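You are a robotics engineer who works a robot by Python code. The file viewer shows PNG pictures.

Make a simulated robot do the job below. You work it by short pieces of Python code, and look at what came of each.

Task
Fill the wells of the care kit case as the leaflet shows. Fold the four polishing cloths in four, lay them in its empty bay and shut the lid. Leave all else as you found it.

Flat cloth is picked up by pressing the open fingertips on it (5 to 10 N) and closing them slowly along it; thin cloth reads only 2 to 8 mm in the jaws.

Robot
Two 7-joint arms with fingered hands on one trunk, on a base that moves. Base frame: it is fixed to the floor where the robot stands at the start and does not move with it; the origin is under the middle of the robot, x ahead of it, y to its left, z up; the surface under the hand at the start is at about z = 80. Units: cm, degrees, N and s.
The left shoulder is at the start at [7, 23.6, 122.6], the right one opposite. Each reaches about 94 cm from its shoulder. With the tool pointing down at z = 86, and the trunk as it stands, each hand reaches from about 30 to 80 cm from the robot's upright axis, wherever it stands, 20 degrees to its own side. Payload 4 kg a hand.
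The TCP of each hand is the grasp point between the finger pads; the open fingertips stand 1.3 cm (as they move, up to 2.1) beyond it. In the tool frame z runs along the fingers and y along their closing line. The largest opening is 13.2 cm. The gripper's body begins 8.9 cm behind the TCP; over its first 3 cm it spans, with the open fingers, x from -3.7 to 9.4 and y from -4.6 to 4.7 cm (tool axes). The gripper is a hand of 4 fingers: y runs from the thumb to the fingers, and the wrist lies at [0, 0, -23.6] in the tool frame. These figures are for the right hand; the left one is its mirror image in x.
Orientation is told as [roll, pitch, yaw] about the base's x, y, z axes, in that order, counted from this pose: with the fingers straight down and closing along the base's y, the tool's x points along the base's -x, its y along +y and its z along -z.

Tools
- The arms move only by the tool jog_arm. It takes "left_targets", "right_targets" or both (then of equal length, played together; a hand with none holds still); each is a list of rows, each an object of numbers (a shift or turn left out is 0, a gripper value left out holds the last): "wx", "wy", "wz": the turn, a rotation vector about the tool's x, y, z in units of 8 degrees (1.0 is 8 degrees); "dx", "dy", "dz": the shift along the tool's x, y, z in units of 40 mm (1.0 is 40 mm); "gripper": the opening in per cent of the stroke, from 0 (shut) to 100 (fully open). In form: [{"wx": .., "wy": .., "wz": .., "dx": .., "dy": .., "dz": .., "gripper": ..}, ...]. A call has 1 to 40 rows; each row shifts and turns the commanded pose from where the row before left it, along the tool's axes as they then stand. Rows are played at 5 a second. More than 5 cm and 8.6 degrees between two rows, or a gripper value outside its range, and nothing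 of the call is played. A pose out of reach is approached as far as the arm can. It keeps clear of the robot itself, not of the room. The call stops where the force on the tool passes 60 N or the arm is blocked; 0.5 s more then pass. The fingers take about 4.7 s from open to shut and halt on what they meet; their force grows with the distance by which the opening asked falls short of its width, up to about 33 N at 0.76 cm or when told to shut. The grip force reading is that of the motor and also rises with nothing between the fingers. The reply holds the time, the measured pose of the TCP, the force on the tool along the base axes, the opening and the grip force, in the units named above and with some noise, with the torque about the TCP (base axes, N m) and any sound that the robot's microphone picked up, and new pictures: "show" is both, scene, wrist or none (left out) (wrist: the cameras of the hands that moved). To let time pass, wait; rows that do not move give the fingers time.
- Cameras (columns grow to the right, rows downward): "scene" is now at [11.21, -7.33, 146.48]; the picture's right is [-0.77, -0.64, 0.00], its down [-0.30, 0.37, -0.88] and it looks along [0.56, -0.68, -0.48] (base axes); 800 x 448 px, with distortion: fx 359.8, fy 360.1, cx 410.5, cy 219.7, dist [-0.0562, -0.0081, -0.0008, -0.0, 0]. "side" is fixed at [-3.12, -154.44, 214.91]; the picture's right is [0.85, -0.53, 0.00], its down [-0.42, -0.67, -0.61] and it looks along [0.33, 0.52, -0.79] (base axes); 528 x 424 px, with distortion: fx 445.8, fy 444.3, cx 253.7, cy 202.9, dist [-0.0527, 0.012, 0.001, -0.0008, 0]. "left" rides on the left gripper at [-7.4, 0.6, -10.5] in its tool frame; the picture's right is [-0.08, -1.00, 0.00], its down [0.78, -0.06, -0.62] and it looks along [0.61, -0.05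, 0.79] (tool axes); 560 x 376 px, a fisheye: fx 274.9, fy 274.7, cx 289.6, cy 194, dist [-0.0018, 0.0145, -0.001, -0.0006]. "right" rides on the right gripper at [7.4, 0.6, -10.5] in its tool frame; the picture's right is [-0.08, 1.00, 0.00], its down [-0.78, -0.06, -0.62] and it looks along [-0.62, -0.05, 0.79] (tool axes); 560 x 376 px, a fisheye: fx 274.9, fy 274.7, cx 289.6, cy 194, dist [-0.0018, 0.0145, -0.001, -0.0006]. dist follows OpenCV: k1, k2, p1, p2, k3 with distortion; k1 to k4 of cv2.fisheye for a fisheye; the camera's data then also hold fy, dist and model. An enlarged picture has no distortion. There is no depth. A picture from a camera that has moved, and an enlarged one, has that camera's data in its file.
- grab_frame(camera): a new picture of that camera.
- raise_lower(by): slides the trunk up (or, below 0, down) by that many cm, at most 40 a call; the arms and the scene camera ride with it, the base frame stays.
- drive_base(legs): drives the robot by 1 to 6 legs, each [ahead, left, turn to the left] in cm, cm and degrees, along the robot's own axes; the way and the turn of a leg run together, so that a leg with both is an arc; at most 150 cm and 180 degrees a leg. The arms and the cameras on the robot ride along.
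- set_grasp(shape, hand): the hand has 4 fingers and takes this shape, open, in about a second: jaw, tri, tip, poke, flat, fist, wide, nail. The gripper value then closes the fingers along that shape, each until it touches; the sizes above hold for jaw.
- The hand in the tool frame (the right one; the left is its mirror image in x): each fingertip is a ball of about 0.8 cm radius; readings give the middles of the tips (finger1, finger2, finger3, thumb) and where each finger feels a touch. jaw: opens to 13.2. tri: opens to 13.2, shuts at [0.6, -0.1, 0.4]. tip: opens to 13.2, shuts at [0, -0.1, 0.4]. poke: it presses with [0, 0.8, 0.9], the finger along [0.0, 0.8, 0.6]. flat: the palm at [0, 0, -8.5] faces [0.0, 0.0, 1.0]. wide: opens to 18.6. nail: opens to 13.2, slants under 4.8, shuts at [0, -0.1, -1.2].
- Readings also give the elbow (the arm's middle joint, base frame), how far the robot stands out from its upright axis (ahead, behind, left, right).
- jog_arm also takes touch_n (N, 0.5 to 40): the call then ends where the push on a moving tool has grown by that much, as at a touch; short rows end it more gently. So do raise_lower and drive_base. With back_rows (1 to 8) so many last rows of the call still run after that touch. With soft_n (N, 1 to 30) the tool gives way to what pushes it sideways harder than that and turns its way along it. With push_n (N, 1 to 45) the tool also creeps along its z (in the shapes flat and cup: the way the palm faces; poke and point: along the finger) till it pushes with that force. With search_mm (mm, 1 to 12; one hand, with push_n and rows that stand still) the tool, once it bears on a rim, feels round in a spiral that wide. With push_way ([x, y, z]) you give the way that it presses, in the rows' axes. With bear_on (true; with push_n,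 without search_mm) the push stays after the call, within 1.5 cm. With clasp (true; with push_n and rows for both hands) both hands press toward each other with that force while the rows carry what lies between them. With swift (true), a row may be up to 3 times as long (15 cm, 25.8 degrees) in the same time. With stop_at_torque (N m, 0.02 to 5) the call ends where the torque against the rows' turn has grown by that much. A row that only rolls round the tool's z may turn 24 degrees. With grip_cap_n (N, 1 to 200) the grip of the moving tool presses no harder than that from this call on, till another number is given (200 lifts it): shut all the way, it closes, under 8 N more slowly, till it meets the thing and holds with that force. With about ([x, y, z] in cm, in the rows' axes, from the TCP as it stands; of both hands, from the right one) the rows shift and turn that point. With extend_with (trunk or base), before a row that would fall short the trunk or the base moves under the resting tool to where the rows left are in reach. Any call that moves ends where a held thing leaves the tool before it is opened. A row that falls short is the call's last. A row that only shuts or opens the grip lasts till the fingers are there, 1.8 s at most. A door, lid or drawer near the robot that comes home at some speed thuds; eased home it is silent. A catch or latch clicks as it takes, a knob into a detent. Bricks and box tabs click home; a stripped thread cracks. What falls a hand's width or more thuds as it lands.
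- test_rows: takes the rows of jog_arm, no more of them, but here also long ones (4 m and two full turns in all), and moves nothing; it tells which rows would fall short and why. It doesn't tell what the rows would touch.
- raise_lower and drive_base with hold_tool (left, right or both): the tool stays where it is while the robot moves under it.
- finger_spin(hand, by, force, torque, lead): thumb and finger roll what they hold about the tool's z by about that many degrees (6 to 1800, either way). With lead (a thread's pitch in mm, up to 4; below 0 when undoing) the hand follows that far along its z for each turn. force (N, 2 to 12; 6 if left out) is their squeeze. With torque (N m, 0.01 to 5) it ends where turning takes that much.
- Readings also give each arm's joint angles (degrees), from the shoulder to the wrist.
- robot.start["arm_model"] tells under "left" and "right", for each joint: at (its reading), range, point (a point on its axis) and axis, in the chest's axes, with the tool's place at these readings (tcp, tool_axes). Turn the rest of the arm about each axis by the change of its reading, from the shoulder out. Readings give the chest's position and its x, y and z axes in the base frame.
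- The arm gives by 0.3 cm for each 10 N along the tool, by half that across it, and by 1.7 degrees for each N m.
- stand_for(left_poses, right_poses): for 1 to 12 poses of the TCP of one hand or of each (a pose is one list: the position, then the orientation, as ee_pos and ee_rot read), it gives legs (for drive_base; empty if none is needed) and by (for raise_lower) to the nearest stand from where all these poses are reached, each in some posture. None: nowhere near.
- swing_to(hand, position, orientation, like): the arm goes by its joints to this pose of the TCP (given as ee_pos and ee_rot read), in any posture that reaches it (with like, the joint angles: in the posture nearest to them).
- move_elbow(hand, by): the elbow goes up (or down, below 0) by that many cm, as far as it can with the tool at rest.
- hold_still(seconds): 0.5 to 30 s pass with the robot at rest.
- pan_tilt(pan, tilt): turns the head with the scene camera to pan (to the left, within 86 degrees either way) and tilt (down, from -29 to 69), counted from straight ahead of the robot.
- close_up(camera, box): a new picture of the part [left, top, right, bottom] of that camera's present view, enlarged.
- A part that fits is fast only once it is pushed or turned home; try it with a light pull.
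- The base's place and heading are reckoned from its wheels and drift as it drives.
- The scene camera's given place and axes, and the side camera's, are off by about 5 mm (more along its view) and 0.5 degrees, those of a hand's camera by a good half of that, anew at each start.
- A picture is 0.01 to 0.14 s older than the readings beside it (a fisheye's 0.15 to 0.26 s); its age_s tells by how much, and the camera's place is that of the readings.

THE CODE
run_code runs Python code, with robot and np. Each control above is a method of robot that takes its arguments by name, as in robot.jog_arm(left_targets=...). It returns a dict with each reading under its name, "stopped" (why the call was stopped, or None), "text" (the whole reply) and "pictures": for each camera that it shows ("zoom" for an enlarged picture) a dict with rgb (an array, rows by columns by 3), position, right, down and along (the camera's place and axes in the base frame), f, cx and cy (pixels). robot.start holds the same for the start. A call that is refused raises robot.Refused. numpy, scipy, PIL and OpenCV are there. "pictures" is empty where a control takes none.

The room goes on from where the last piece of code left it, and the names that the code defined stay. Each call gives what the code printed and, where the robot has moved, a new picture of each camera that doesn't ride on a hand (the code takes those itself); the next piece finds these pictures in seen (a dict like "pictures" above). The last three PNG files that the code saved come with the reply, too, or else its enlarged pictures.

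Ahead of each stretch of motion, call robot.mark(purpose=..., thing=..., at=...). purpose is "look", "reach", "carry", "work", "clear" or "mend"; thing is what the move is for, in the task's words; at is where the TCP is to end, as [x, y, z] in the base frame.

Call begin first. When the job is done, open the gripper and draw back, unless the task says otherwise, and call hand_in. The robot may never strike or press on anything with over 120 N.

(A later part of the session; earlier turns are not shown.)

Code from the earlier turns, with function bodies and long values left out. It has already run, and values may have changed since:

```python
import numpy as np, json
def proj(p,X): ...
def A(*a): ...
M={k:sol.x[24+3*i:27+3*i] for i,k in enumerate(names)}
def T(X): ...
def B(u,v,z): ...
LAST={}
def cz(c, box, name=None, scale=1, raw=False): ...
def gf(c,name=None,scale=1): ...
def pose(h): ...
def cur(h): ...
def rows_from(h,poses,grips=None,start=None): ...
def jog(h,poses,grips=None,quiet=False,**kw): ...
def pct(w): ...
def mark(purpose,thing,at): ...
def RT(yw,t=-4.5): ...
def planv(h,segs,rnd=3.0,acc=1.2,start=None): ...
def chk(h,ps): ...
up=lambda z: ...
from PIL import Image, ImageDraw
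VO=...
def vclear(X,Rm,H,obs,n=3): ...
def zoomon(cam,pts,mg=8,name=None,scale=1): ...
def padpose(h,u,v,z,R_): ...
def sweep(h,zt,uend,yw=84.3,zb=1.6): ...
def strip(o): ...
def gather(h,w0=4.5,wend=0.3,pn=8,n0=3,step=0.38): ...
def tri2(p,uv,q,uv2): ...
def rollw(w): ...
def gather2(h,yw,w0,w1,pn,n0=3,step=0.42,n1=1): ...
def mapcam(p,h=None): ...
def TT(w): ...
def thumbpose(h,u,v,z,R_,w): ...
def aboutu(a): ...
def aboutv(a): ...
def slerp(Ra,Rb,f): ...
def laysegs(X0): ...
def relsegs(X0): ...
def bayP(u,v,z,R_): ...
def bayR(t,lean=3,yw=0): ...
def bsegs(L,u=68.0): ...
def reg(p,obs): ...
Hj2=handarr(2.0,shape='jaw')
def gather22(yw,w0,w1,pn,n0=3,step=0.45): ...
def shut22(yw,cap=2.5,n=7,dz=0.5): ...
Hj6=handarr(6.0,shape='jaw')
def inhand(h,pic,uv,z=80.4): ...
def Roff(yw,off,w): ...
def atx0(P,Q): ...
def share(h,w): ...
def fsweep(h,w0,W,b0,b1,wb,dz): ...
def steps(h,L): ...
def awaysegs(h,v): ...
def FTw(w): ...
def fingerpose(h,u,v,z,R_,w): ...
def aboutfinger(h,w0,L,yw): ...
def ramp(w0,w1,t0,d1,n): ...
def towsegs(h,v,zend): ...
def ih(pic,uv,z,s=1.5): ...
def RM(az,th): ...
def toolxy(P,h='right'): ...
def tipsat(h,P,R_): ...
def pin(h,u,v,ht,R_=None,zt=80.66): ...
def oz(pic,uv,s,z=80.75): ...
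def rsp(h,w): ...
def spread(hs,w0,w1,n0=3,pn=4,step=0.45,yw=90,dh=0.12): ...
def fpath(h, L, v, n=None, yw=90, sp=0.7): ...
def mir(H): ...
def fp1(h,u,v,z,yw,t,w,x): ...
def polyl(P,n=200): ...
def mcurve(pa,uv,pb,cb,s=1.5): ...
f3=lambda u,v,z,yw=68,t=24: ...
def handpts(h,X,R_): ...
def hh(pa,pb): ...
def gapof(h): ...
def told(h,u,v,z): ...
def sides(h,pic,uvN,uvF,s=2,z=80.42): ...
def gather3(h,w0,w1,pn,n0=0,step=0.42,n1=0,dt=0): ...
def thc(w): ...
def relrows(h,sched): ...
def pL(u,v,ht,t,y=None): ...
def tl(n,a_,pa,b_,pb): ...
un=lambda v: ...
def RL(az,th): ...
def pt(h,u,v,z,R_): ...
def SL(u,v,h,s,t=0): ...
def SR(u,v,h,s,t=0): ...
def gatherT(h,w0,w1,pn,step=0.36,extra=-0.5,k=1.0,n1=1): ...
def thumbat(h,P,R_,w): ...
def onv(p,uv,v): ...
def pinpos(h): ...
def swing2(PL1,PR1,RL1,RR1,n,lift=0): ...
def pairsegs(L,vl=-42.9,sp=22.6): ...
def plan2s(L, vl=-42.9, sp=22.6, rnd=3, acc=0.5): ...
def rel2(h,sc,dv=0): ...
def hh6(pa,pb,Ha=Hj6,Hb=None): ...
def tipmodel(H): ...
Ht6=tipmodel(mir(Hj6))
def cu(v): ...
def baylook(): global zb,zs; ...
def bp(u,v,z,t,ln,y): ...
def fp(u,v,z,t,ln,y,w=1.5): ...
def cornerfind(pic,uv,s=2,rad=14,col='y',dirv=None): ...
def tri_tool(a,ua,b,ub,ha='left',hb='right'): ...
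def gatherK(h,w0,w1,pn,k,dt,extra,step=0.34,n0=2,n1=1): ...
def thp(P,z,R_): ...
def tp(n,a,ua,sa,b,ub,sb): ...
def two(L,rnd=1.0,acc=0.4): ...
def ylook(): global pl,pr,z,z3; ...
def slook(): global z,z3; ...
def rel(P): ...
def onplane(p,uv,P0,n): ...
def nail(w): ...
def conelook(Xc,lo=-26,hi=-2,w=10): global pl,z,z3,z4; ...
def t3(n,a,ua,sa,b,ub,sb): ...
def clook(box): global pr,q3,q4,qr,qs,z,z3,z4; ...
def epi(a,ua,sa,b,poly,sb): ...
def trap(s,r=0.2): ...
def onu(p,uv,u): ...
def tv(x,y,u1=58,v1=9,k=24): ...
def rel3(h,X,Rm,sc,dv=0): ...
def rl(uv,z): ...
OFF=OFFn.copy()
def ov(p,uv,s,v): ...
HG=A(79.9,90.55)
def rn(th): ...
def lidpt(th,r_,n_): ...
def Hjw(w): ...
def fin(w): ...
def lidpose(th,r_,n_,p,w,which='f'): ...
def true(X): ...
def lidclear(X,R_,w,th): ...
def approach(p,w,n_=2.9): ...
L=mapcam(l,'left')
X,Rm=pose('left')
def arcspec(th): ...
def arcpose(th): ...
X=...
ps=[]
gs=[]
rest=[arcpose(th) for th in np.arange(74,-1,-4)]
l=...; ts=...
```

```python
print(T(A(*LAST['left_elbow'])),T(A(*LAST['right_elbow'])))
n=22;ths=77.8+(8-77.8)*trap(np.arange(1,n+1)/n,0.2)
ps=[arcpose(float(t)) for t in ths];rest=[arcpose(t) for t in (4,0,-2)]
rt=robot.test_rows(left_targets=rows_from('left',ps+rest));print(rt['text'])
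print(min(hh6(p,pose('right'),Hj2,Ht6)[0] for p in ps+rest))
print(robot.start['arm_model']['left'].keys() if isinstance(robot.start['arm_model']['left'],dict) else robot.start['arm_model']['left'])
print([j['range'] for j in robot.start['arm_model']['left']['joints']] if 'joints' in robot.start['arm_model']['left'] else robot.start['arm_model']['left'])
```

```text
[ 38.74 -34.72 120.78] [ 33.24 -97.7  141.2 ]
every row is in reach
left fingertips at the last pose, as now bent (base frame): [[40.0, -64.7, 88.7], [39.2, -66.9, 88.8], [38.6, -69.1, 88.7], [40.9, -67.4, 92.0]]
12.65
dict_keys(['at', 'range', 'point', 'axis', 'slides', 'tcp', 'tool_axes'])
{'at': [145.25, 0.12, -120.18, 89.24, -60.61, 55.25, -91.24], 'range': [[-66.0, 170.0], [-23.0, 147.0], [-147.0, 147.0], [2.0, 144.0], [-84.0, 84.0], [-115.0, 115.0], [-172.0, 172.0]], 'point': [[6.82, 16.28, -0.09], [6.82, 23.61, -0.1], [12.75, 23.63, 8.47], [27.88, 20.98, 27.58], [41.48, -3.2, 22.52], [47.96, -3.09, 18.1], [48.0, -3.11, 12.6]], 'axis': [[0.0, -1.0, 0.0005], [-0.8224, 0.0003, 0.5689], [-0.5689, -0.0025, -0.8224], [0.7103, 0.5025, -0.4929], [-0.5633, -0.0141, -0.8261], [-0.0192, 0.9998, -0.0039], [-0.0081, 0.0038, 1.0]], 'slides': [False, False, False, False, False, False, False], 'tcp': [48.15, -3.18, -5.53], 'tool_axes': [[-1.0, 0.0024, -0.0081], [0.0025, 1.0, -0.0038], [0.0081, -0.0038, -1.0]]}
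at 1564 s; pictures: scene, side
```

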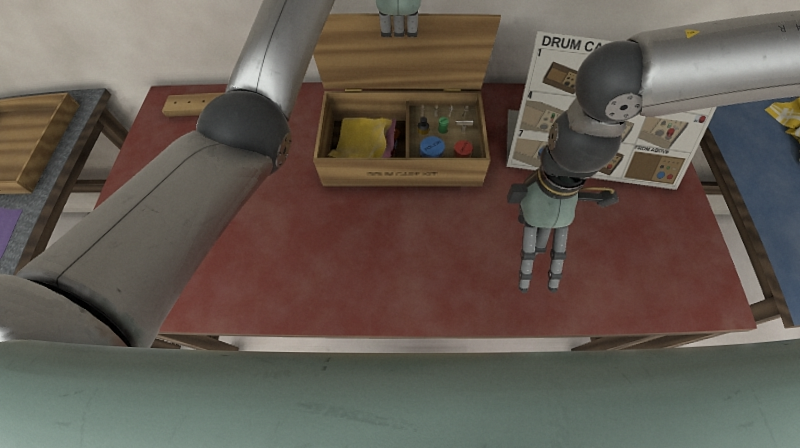

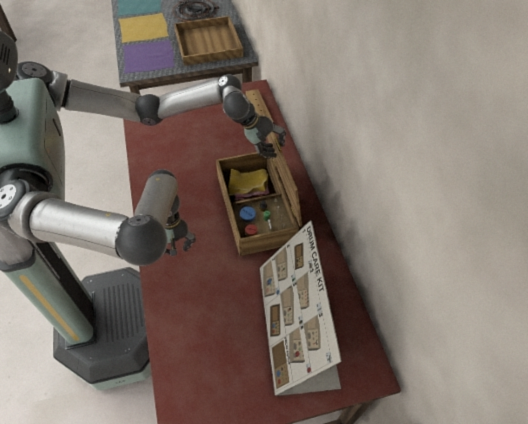

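```python
if chk('left',ps+rest):
    mark('work','lid of the care kit case',arcpose(0)[0])
    r=jog('left',ps);print(LAST['left_fingertips'],T(A(*LAST['left_elbow'])));print([k for k in r if k not in LAST or 'sound' in k],r.get('sound'))
    ts=zoomon('side',[B(u,v,z) for u in(52,66) for v in(-44,-70) for z in(88,99)],4,'b.png',1.8)
    l=gf('left','c.png',2)
    z1=zoomon('scene',[B(u,v,z)+OFF for u in(52,64) for v in(-42,-59) for z in(88,99)],4,'a.png',1.2)
```

```text
t=1568.6 stopped=None
 left T=[ 58.63 -51.85  94.43] rot=[-56.6   -0.1   90.13] F=[-1.11 -0.14 -0.8 ] w=1.79 gf=0.0 q=[  66   24 -100  106  -31  -81  -49]
 left_touch: [[-2.35, 1.13, 0.24], [0.02, 1.06, 0.21], [2.31, 1.06, 0.22], -]
 left joints allow a turn about the tool's z of: [210.0, -360.0]
[[-2.29, 1.75, 0.57], [0.01, 1.91, 0.56], [2.28, 1.77, 0.66], [-0.02, -1.9, 0.33]] [ 36.67 -18.98 119.49]
['text', 'pictures'] None
at 1569 s; pictures: scene, side, b.png, c.png, a.png
```

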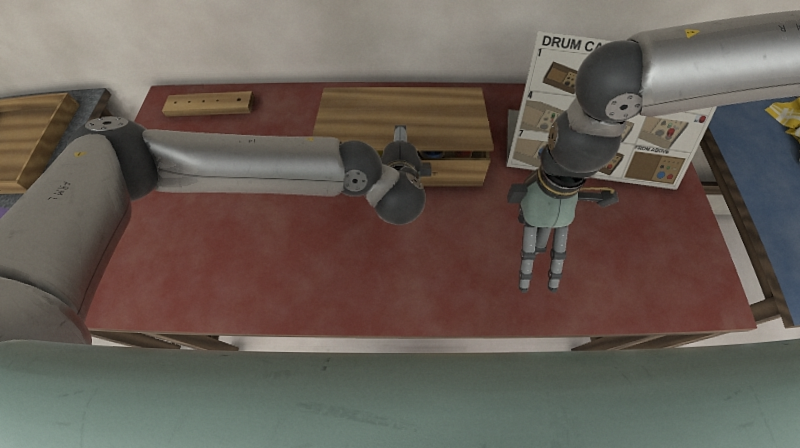

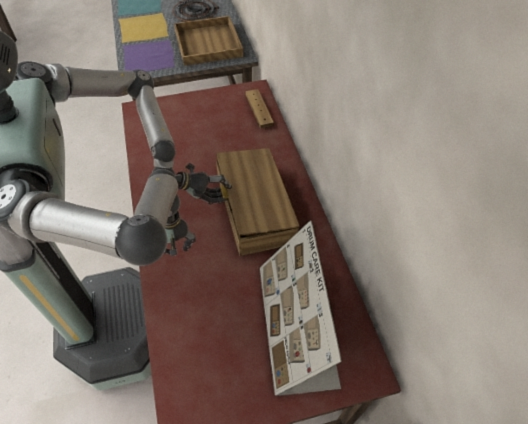

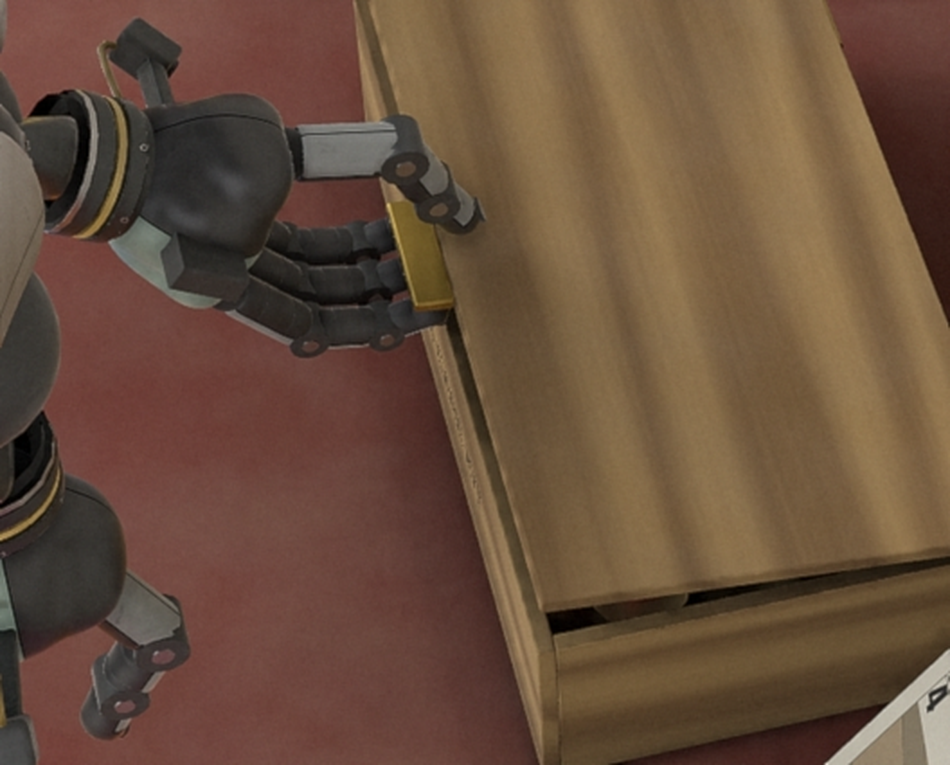

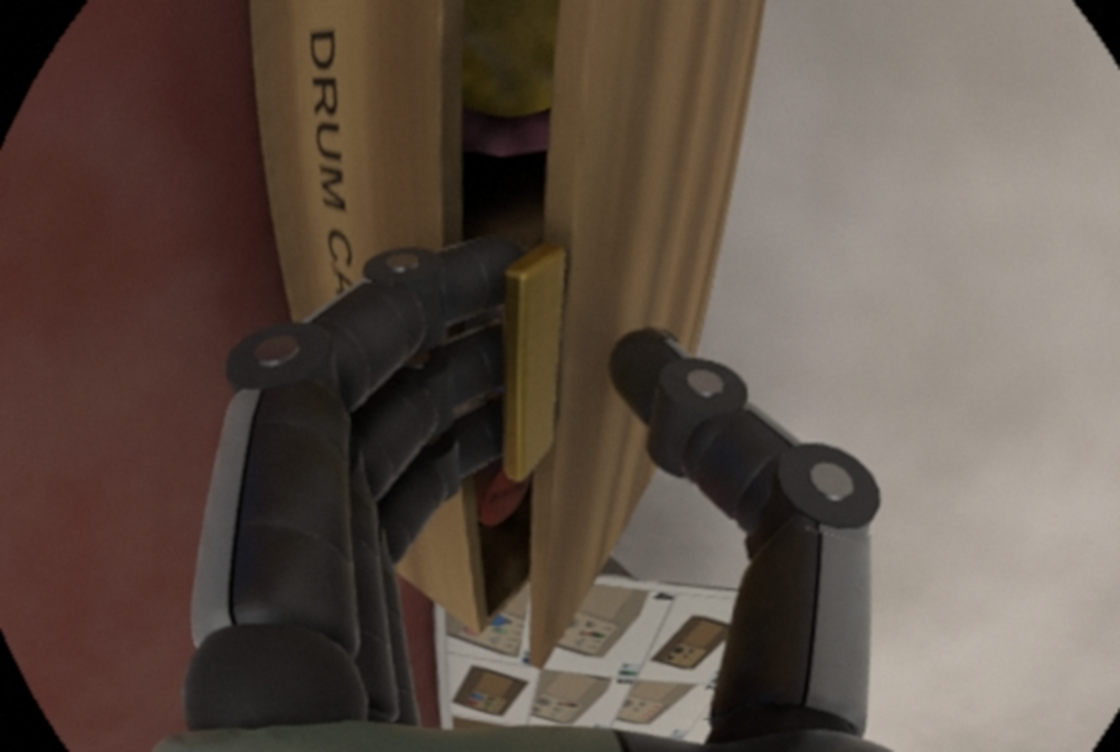

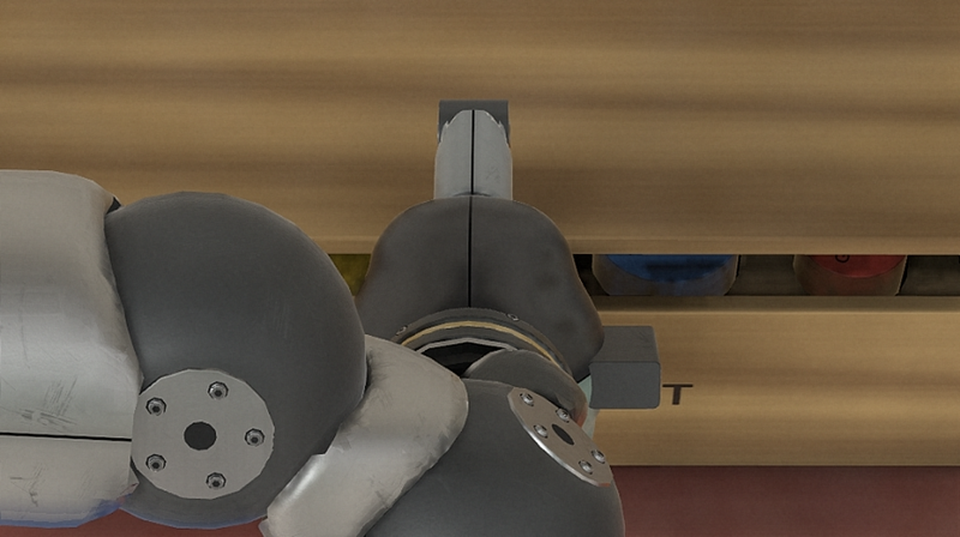

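```python
L=mapcam(l,'left')
from scipy.optimize import least_squares
ob=[((22.7,0.65,2.9),(524,272)),((22.7,0.15,2.9),(504,267)),((21.15,0.65,2.9),(568,251)),((22.7,0.65,-2.9),(521,481)),((21.15,0.65,-2.9),(554,445)),((21.15,0.75,-19),(543,669)),((21.15,0.05,-19),(528,661))]
fx=[(np.array(M['FR top']),(478,631))]
def res(x):
    d=B(*x[:3]);o=[(proj(L,(lidpt(x[3],a_,b_)+B(0,c_,0)+d)[None])[0]+.5)*2-.5-uv for (a_,b_,c_),uv in ob]+[(proj(L,(P+d)[None])[0]+.5)*2-.5-uv for P,uv in fx]
    return np.concatenate(o)
so=least_squares(res,[0,0,0,8]);print(so.x,res(so.x).round(0))
X,Rm=pose('left')
for t in LAST['left_fingertips']:
    q=T(true(X)+Rm@A(*t)-B(*so.x[:3]));rh,nh=rn(so.x[3]);e=q[[0,2]]-HG;print(q,'r',round(e@rh,2),'n',round(e@nh,2))
print('finger3 by side cam',[((proj(ts,(true(X)+Rm@A(*t))[None])[0]+.5)*1.8-.5).round(0) for t in LAST['left_fingertips']], [((proj(ts,(lidpt(so.x[3],r_,0.65)-B(0,2.9,0))[None])[0]+.5)*1.8-.5).round(0) for r_ in (22.7,21.15)])
```

```text
[-0.27 -0.05  0.19  7.63] [ 4.  3.  2.  1. -4. -3.  2. -3. -3. -2. -3.  1. -1.  3.  0.  2.]
[ 58.23 -48.02  92.82] r 21.78 n -0.63
[ 58.14 -50.32  92.69] r 21.85 n -0.78
[ 58.3  -52.59  92.74] r 21.7 n -0.7
[ 60.04 -50.29  95.99] r 20.4 n 2.76
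finger3 by side cam [array([404., 227.]), array([413., 269.]), array([427., 307.]), array([452., 211.])] [array([416., 302.]), array([452., 298.])]
at 1569 s; pictures: none, as the robot has not moved
```

```python
ths=[7.4,6.3,5.1,3.9,2.8,1.9,1.2,0.6,0.0,-0.6,-1.1];ps=[]
for i,t in enumerate(ths):
    X,R_=arcpose(max(t,0));f=min(1,(i+1)/3)
    ps.append((X+B(-0.35*f,0,0.15*f)+up(min(t,0)*np.radians(1)*22.4),R_))
if chk('left',ps):
    r=jog('left',ps,touch_n=6);print(r['text'][-700:])
    ts=zoomon('side',[B(u,v,z) for u in(52,66) for v in(-44,-70) for z in(88,99)],4,'b.png',1.8)
    l=gf('left','c.png',2)
```

```text
t=1571.1 stopped=None
 left T=[ 57.68 -51.84  91.1 ] rot=[-59.7   -0.2   90.03] F=[-1.01 -0.11  0.4 ] w=1.76 gf=0.0 q=[  72   18 -117  103  -23  -81  -42]
 left joints allow a turn about the tool's z of: [210.0, -360.0]
t: [0.2, 0.2, 72.0]
right_force: [0.4, -0.1, -0.1]
right_torque: [0.02, 0.06, -0.02]
right_width: 3.36
right_finger_force: 0.0
right_shape: tip
right_fingertips: [[2.29, 10.3, -1.2], [0.01, 2.45, 0.55], [-2.26, 10.17, -1.24], [0.01, -2.59, 0.38]]
right_joint angles: [109.2, 40.4, -125.5, 129.3, -63.5, -2.5, -6.4]
right_elbow: [2.09, -103.18, 141.2]
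left joints allow a turn about the tool's z of: [210.0, -360.0]
trunk travel left (down, up): [-81.6, 12.4]
robot x, y, heading: [-16.35, -50.29, -18.0]
stands out: [60.0, 29.0, 39.0, 52.0]
chest position: [-16.44, -50.74, 133.74]
chest axes: [[0.9504, -0.3112, -0.0017], [0.3112, 0.9504, 0.0004], [0.0015, -0.0009, 1.0]]
head pan, tilt: [0.1, 62.0]
at 1571 s; pictures: scene, side, b.png, c.png
```

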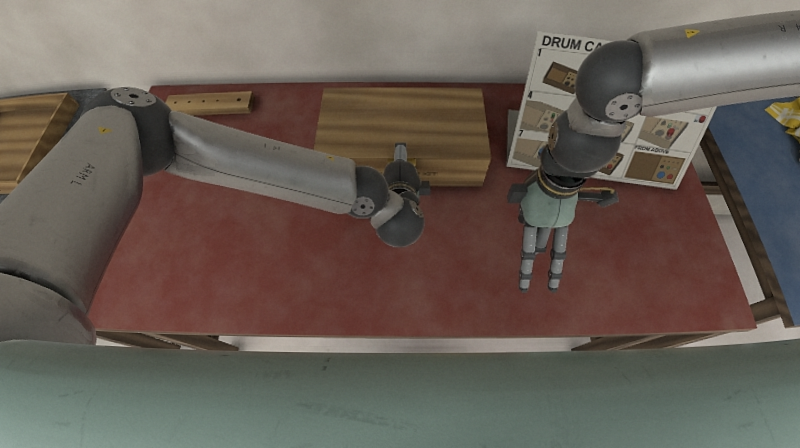

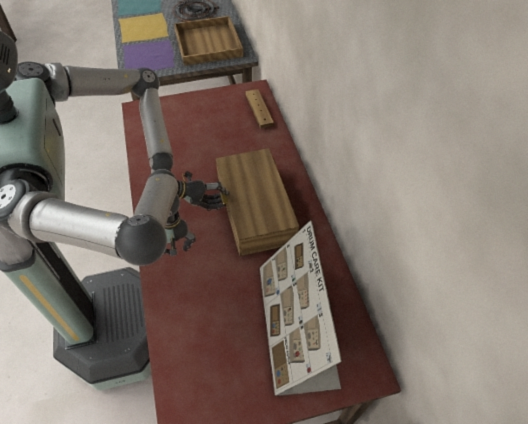

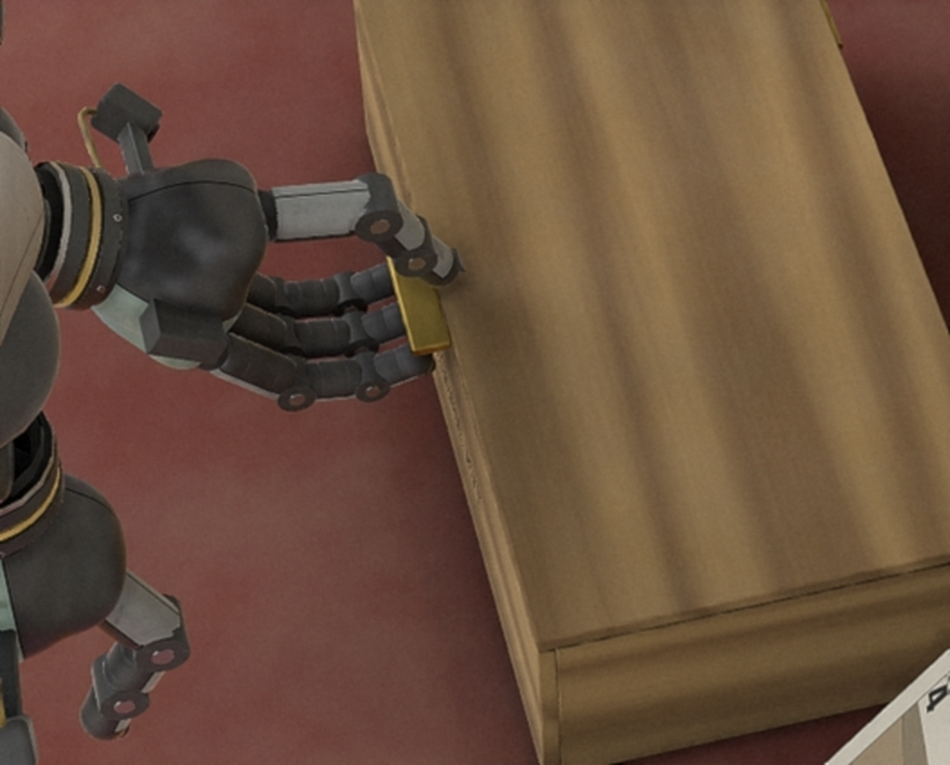

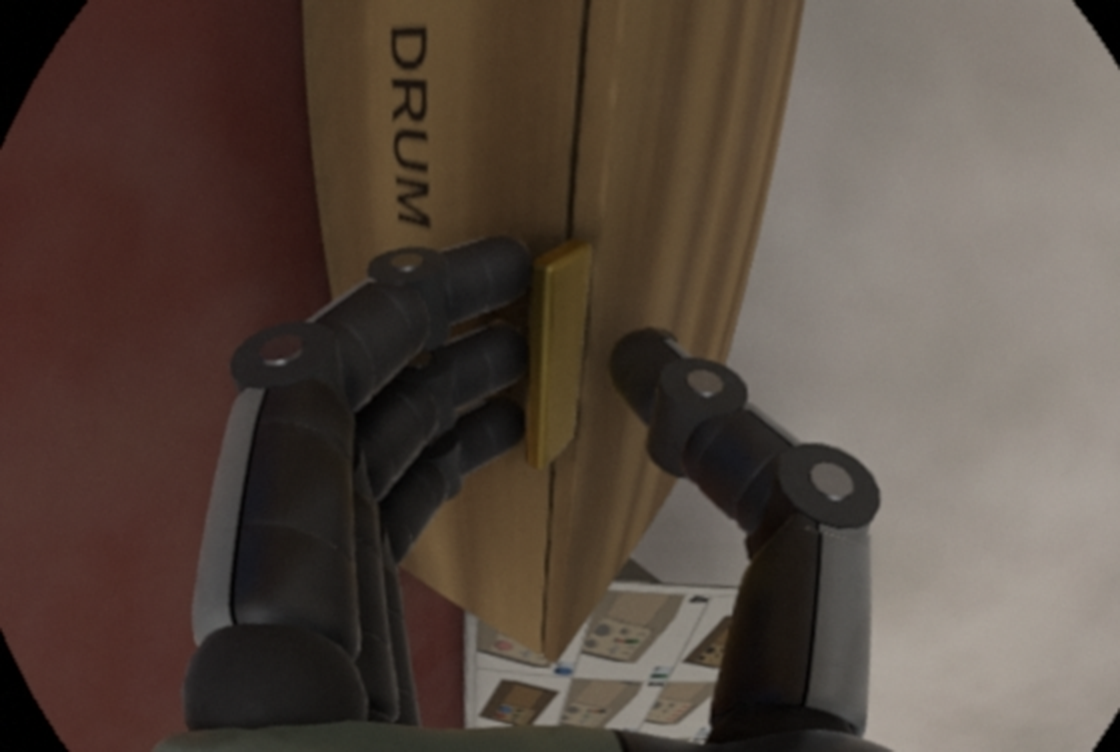

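```python
X,Rm=cur('left')
segs=[(X+B(-5,0,0),Rm,1.3),(X+B(-12,5,6),RT(90,48),2.2)]
ps=planv('left',segs,rnd=2.5,acc=0.5);n=len(ps)
print(n,min(lidclear(p[0],p[1],1.9,0)[1] for p in ps),min(hh6(p,pose('right'),Hj6,Ht6)[0] for p in ps))
if chk('left',ps):
    mark('clear','lid of the care kit case',ps[-1][0])
    r=jog('left',ps,[pct(8)]*n,grip_cap_n=200)
ts=zoomon('side',[B(u,v,z) for u in(56,81) for v in(-66,-70) for z in(88,92)],3,'b.png',1.8)
z1=zoomon('scene',[B(u,v,z)+OFF for u in(56,81) for v in(-30,-71) for z in(80,92)],4,'a.png',1.4)
l=gf('left','c.png',2)
```

```text
12 (0.41, 'sidetip') 13.53
t=1574.5 stopped=None
 left T=[ 45.68 -46.84  97.11] rot=[-48.    -0.1   89.83] F=[-0.89 -0.18  0.1 ] w=7.94 gf=0.2 q=[ 41  38 -81 132 -19 -94 -78]
 left joints allow a turn about the tool's z of: [110.0, -280.0]
at 1574 s; pictures: scene, side, b.png, a.png, c.png
```

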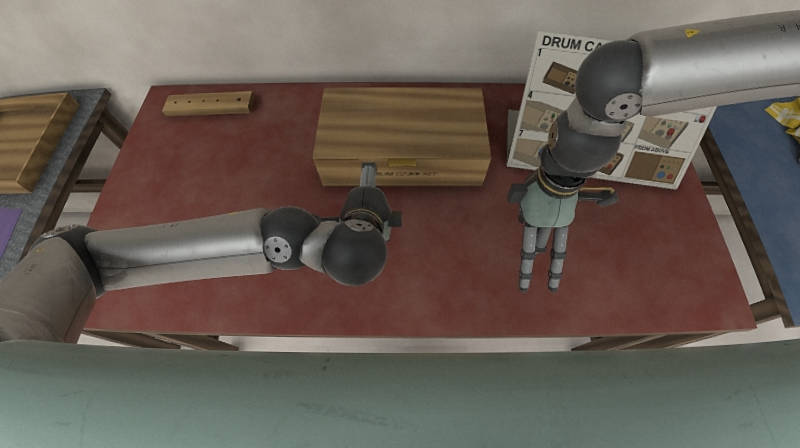

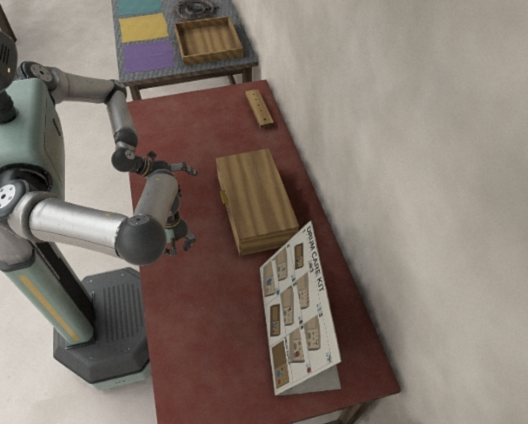

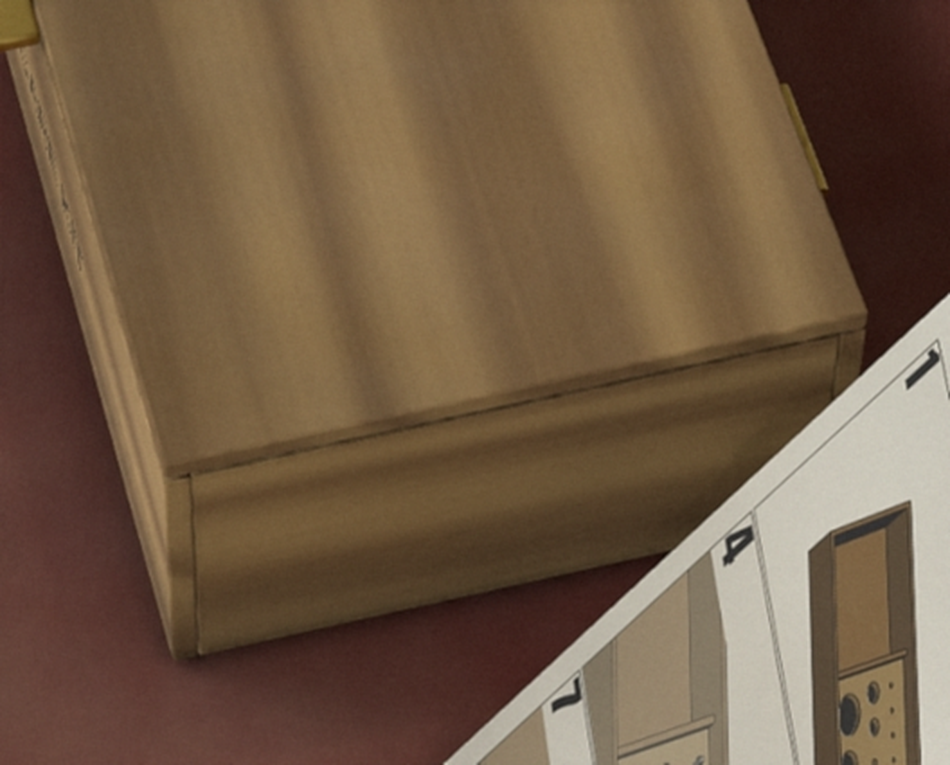

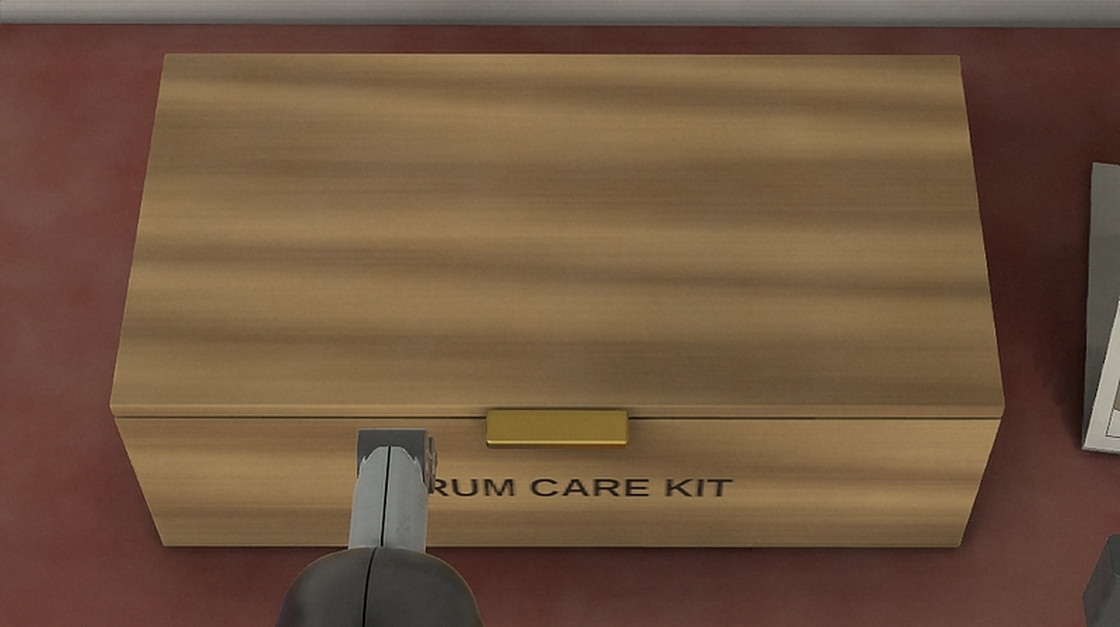

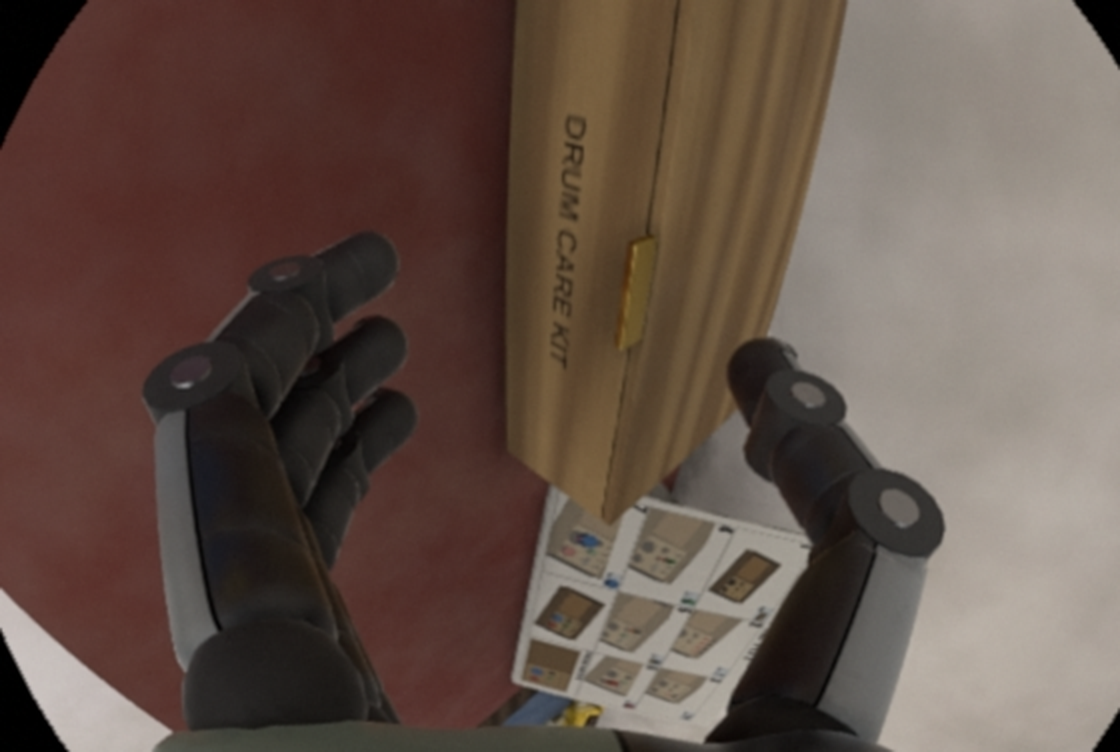

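```python
p0=robot.start['pictures']['side']['rgb'];p1=gf('side')['rgb']
Image.fromarray(np.hstack([p0,p1]).astype(np.uint8)).resize((2112,848),Image.LANCZOS).save('a.png')
for h in('left','right'): print(h,T(true(pose(h)[0])),LAST[h+'_width'],LAST[h+'_force'])
```

```text
left [ 45.51 -45.36  97.46] 7.94 [-0.9, 0.1, 0.1]
right [ 38.35 -71.8   97.35] 3.36 [0.5, 0.2, 0.0]
at 1574 s; pictures: none, as the robot has not moved
```

View /tmp/a.png

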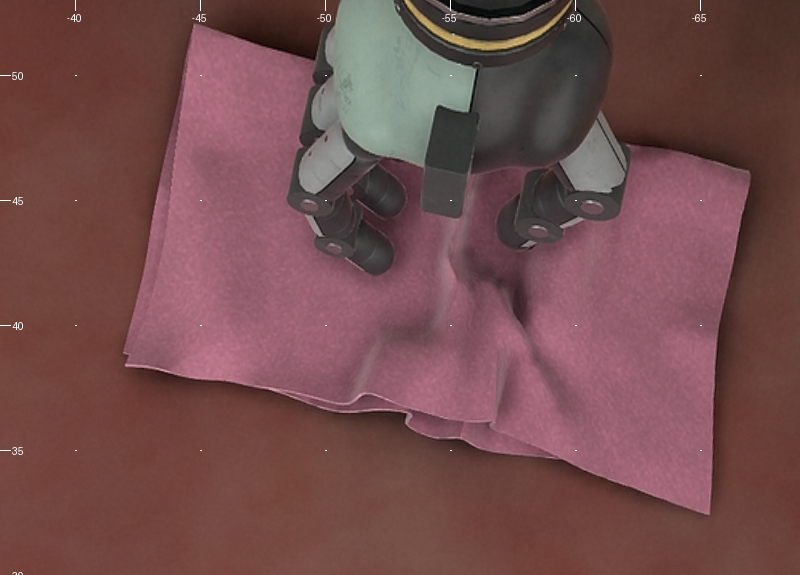

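```python
im=Image.fromarray(np.hstack([p0,p1]).astype(np.uint8)).resize((1848,742),Image.LANCZOS);im.save('final_compare.png')
import os;print(os.getcwd())
```

```text
/workdir/runs/start0
at 1574 s; pictures: final_compare.png
```

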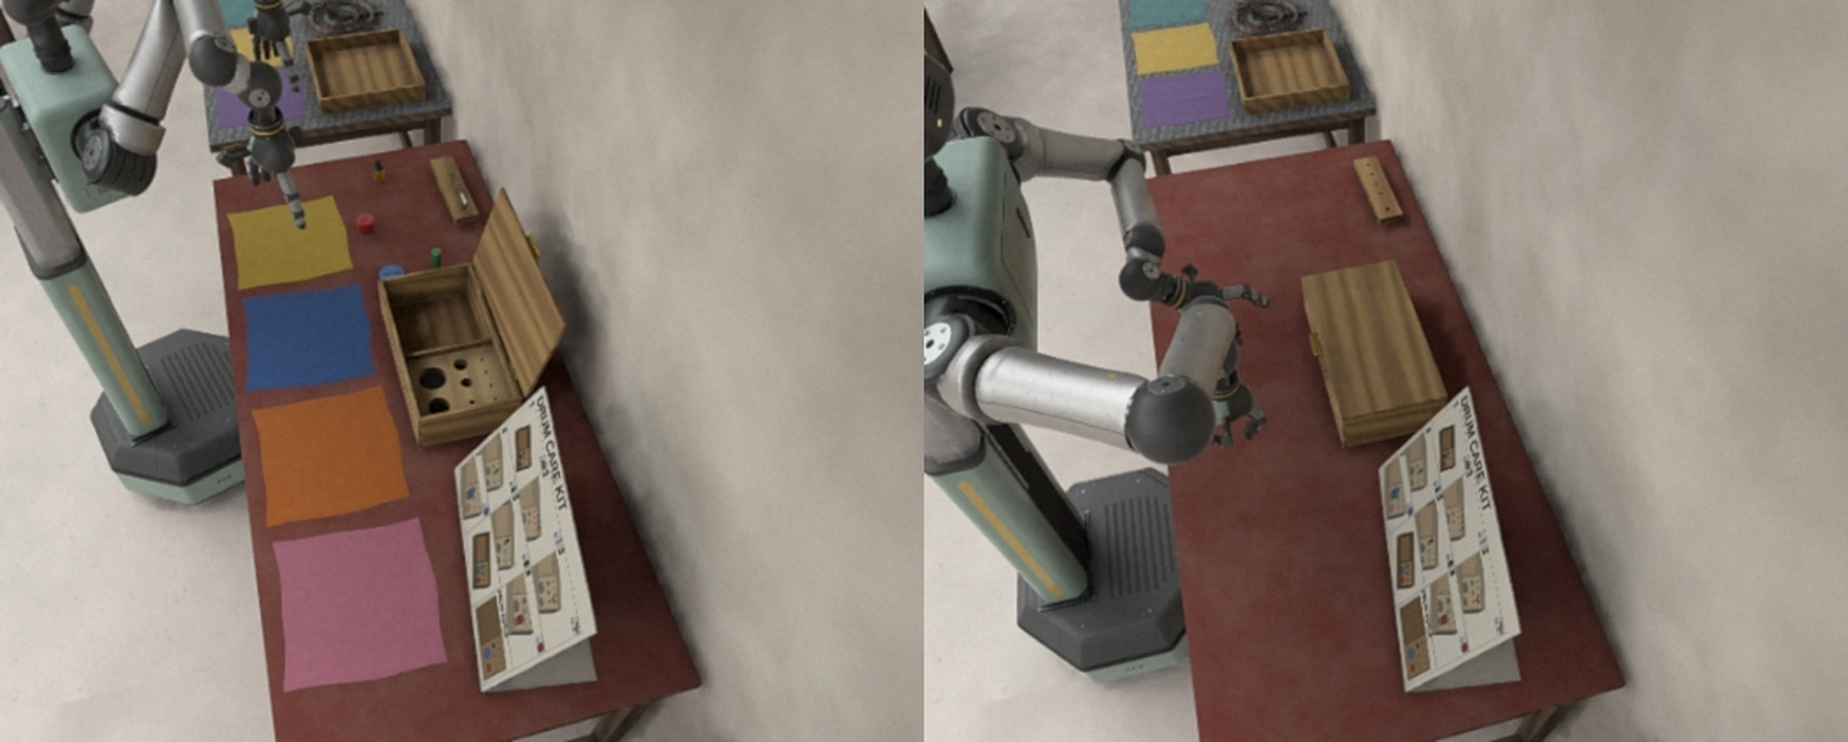

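Request:
hand_in()

```text
Handed in.
```

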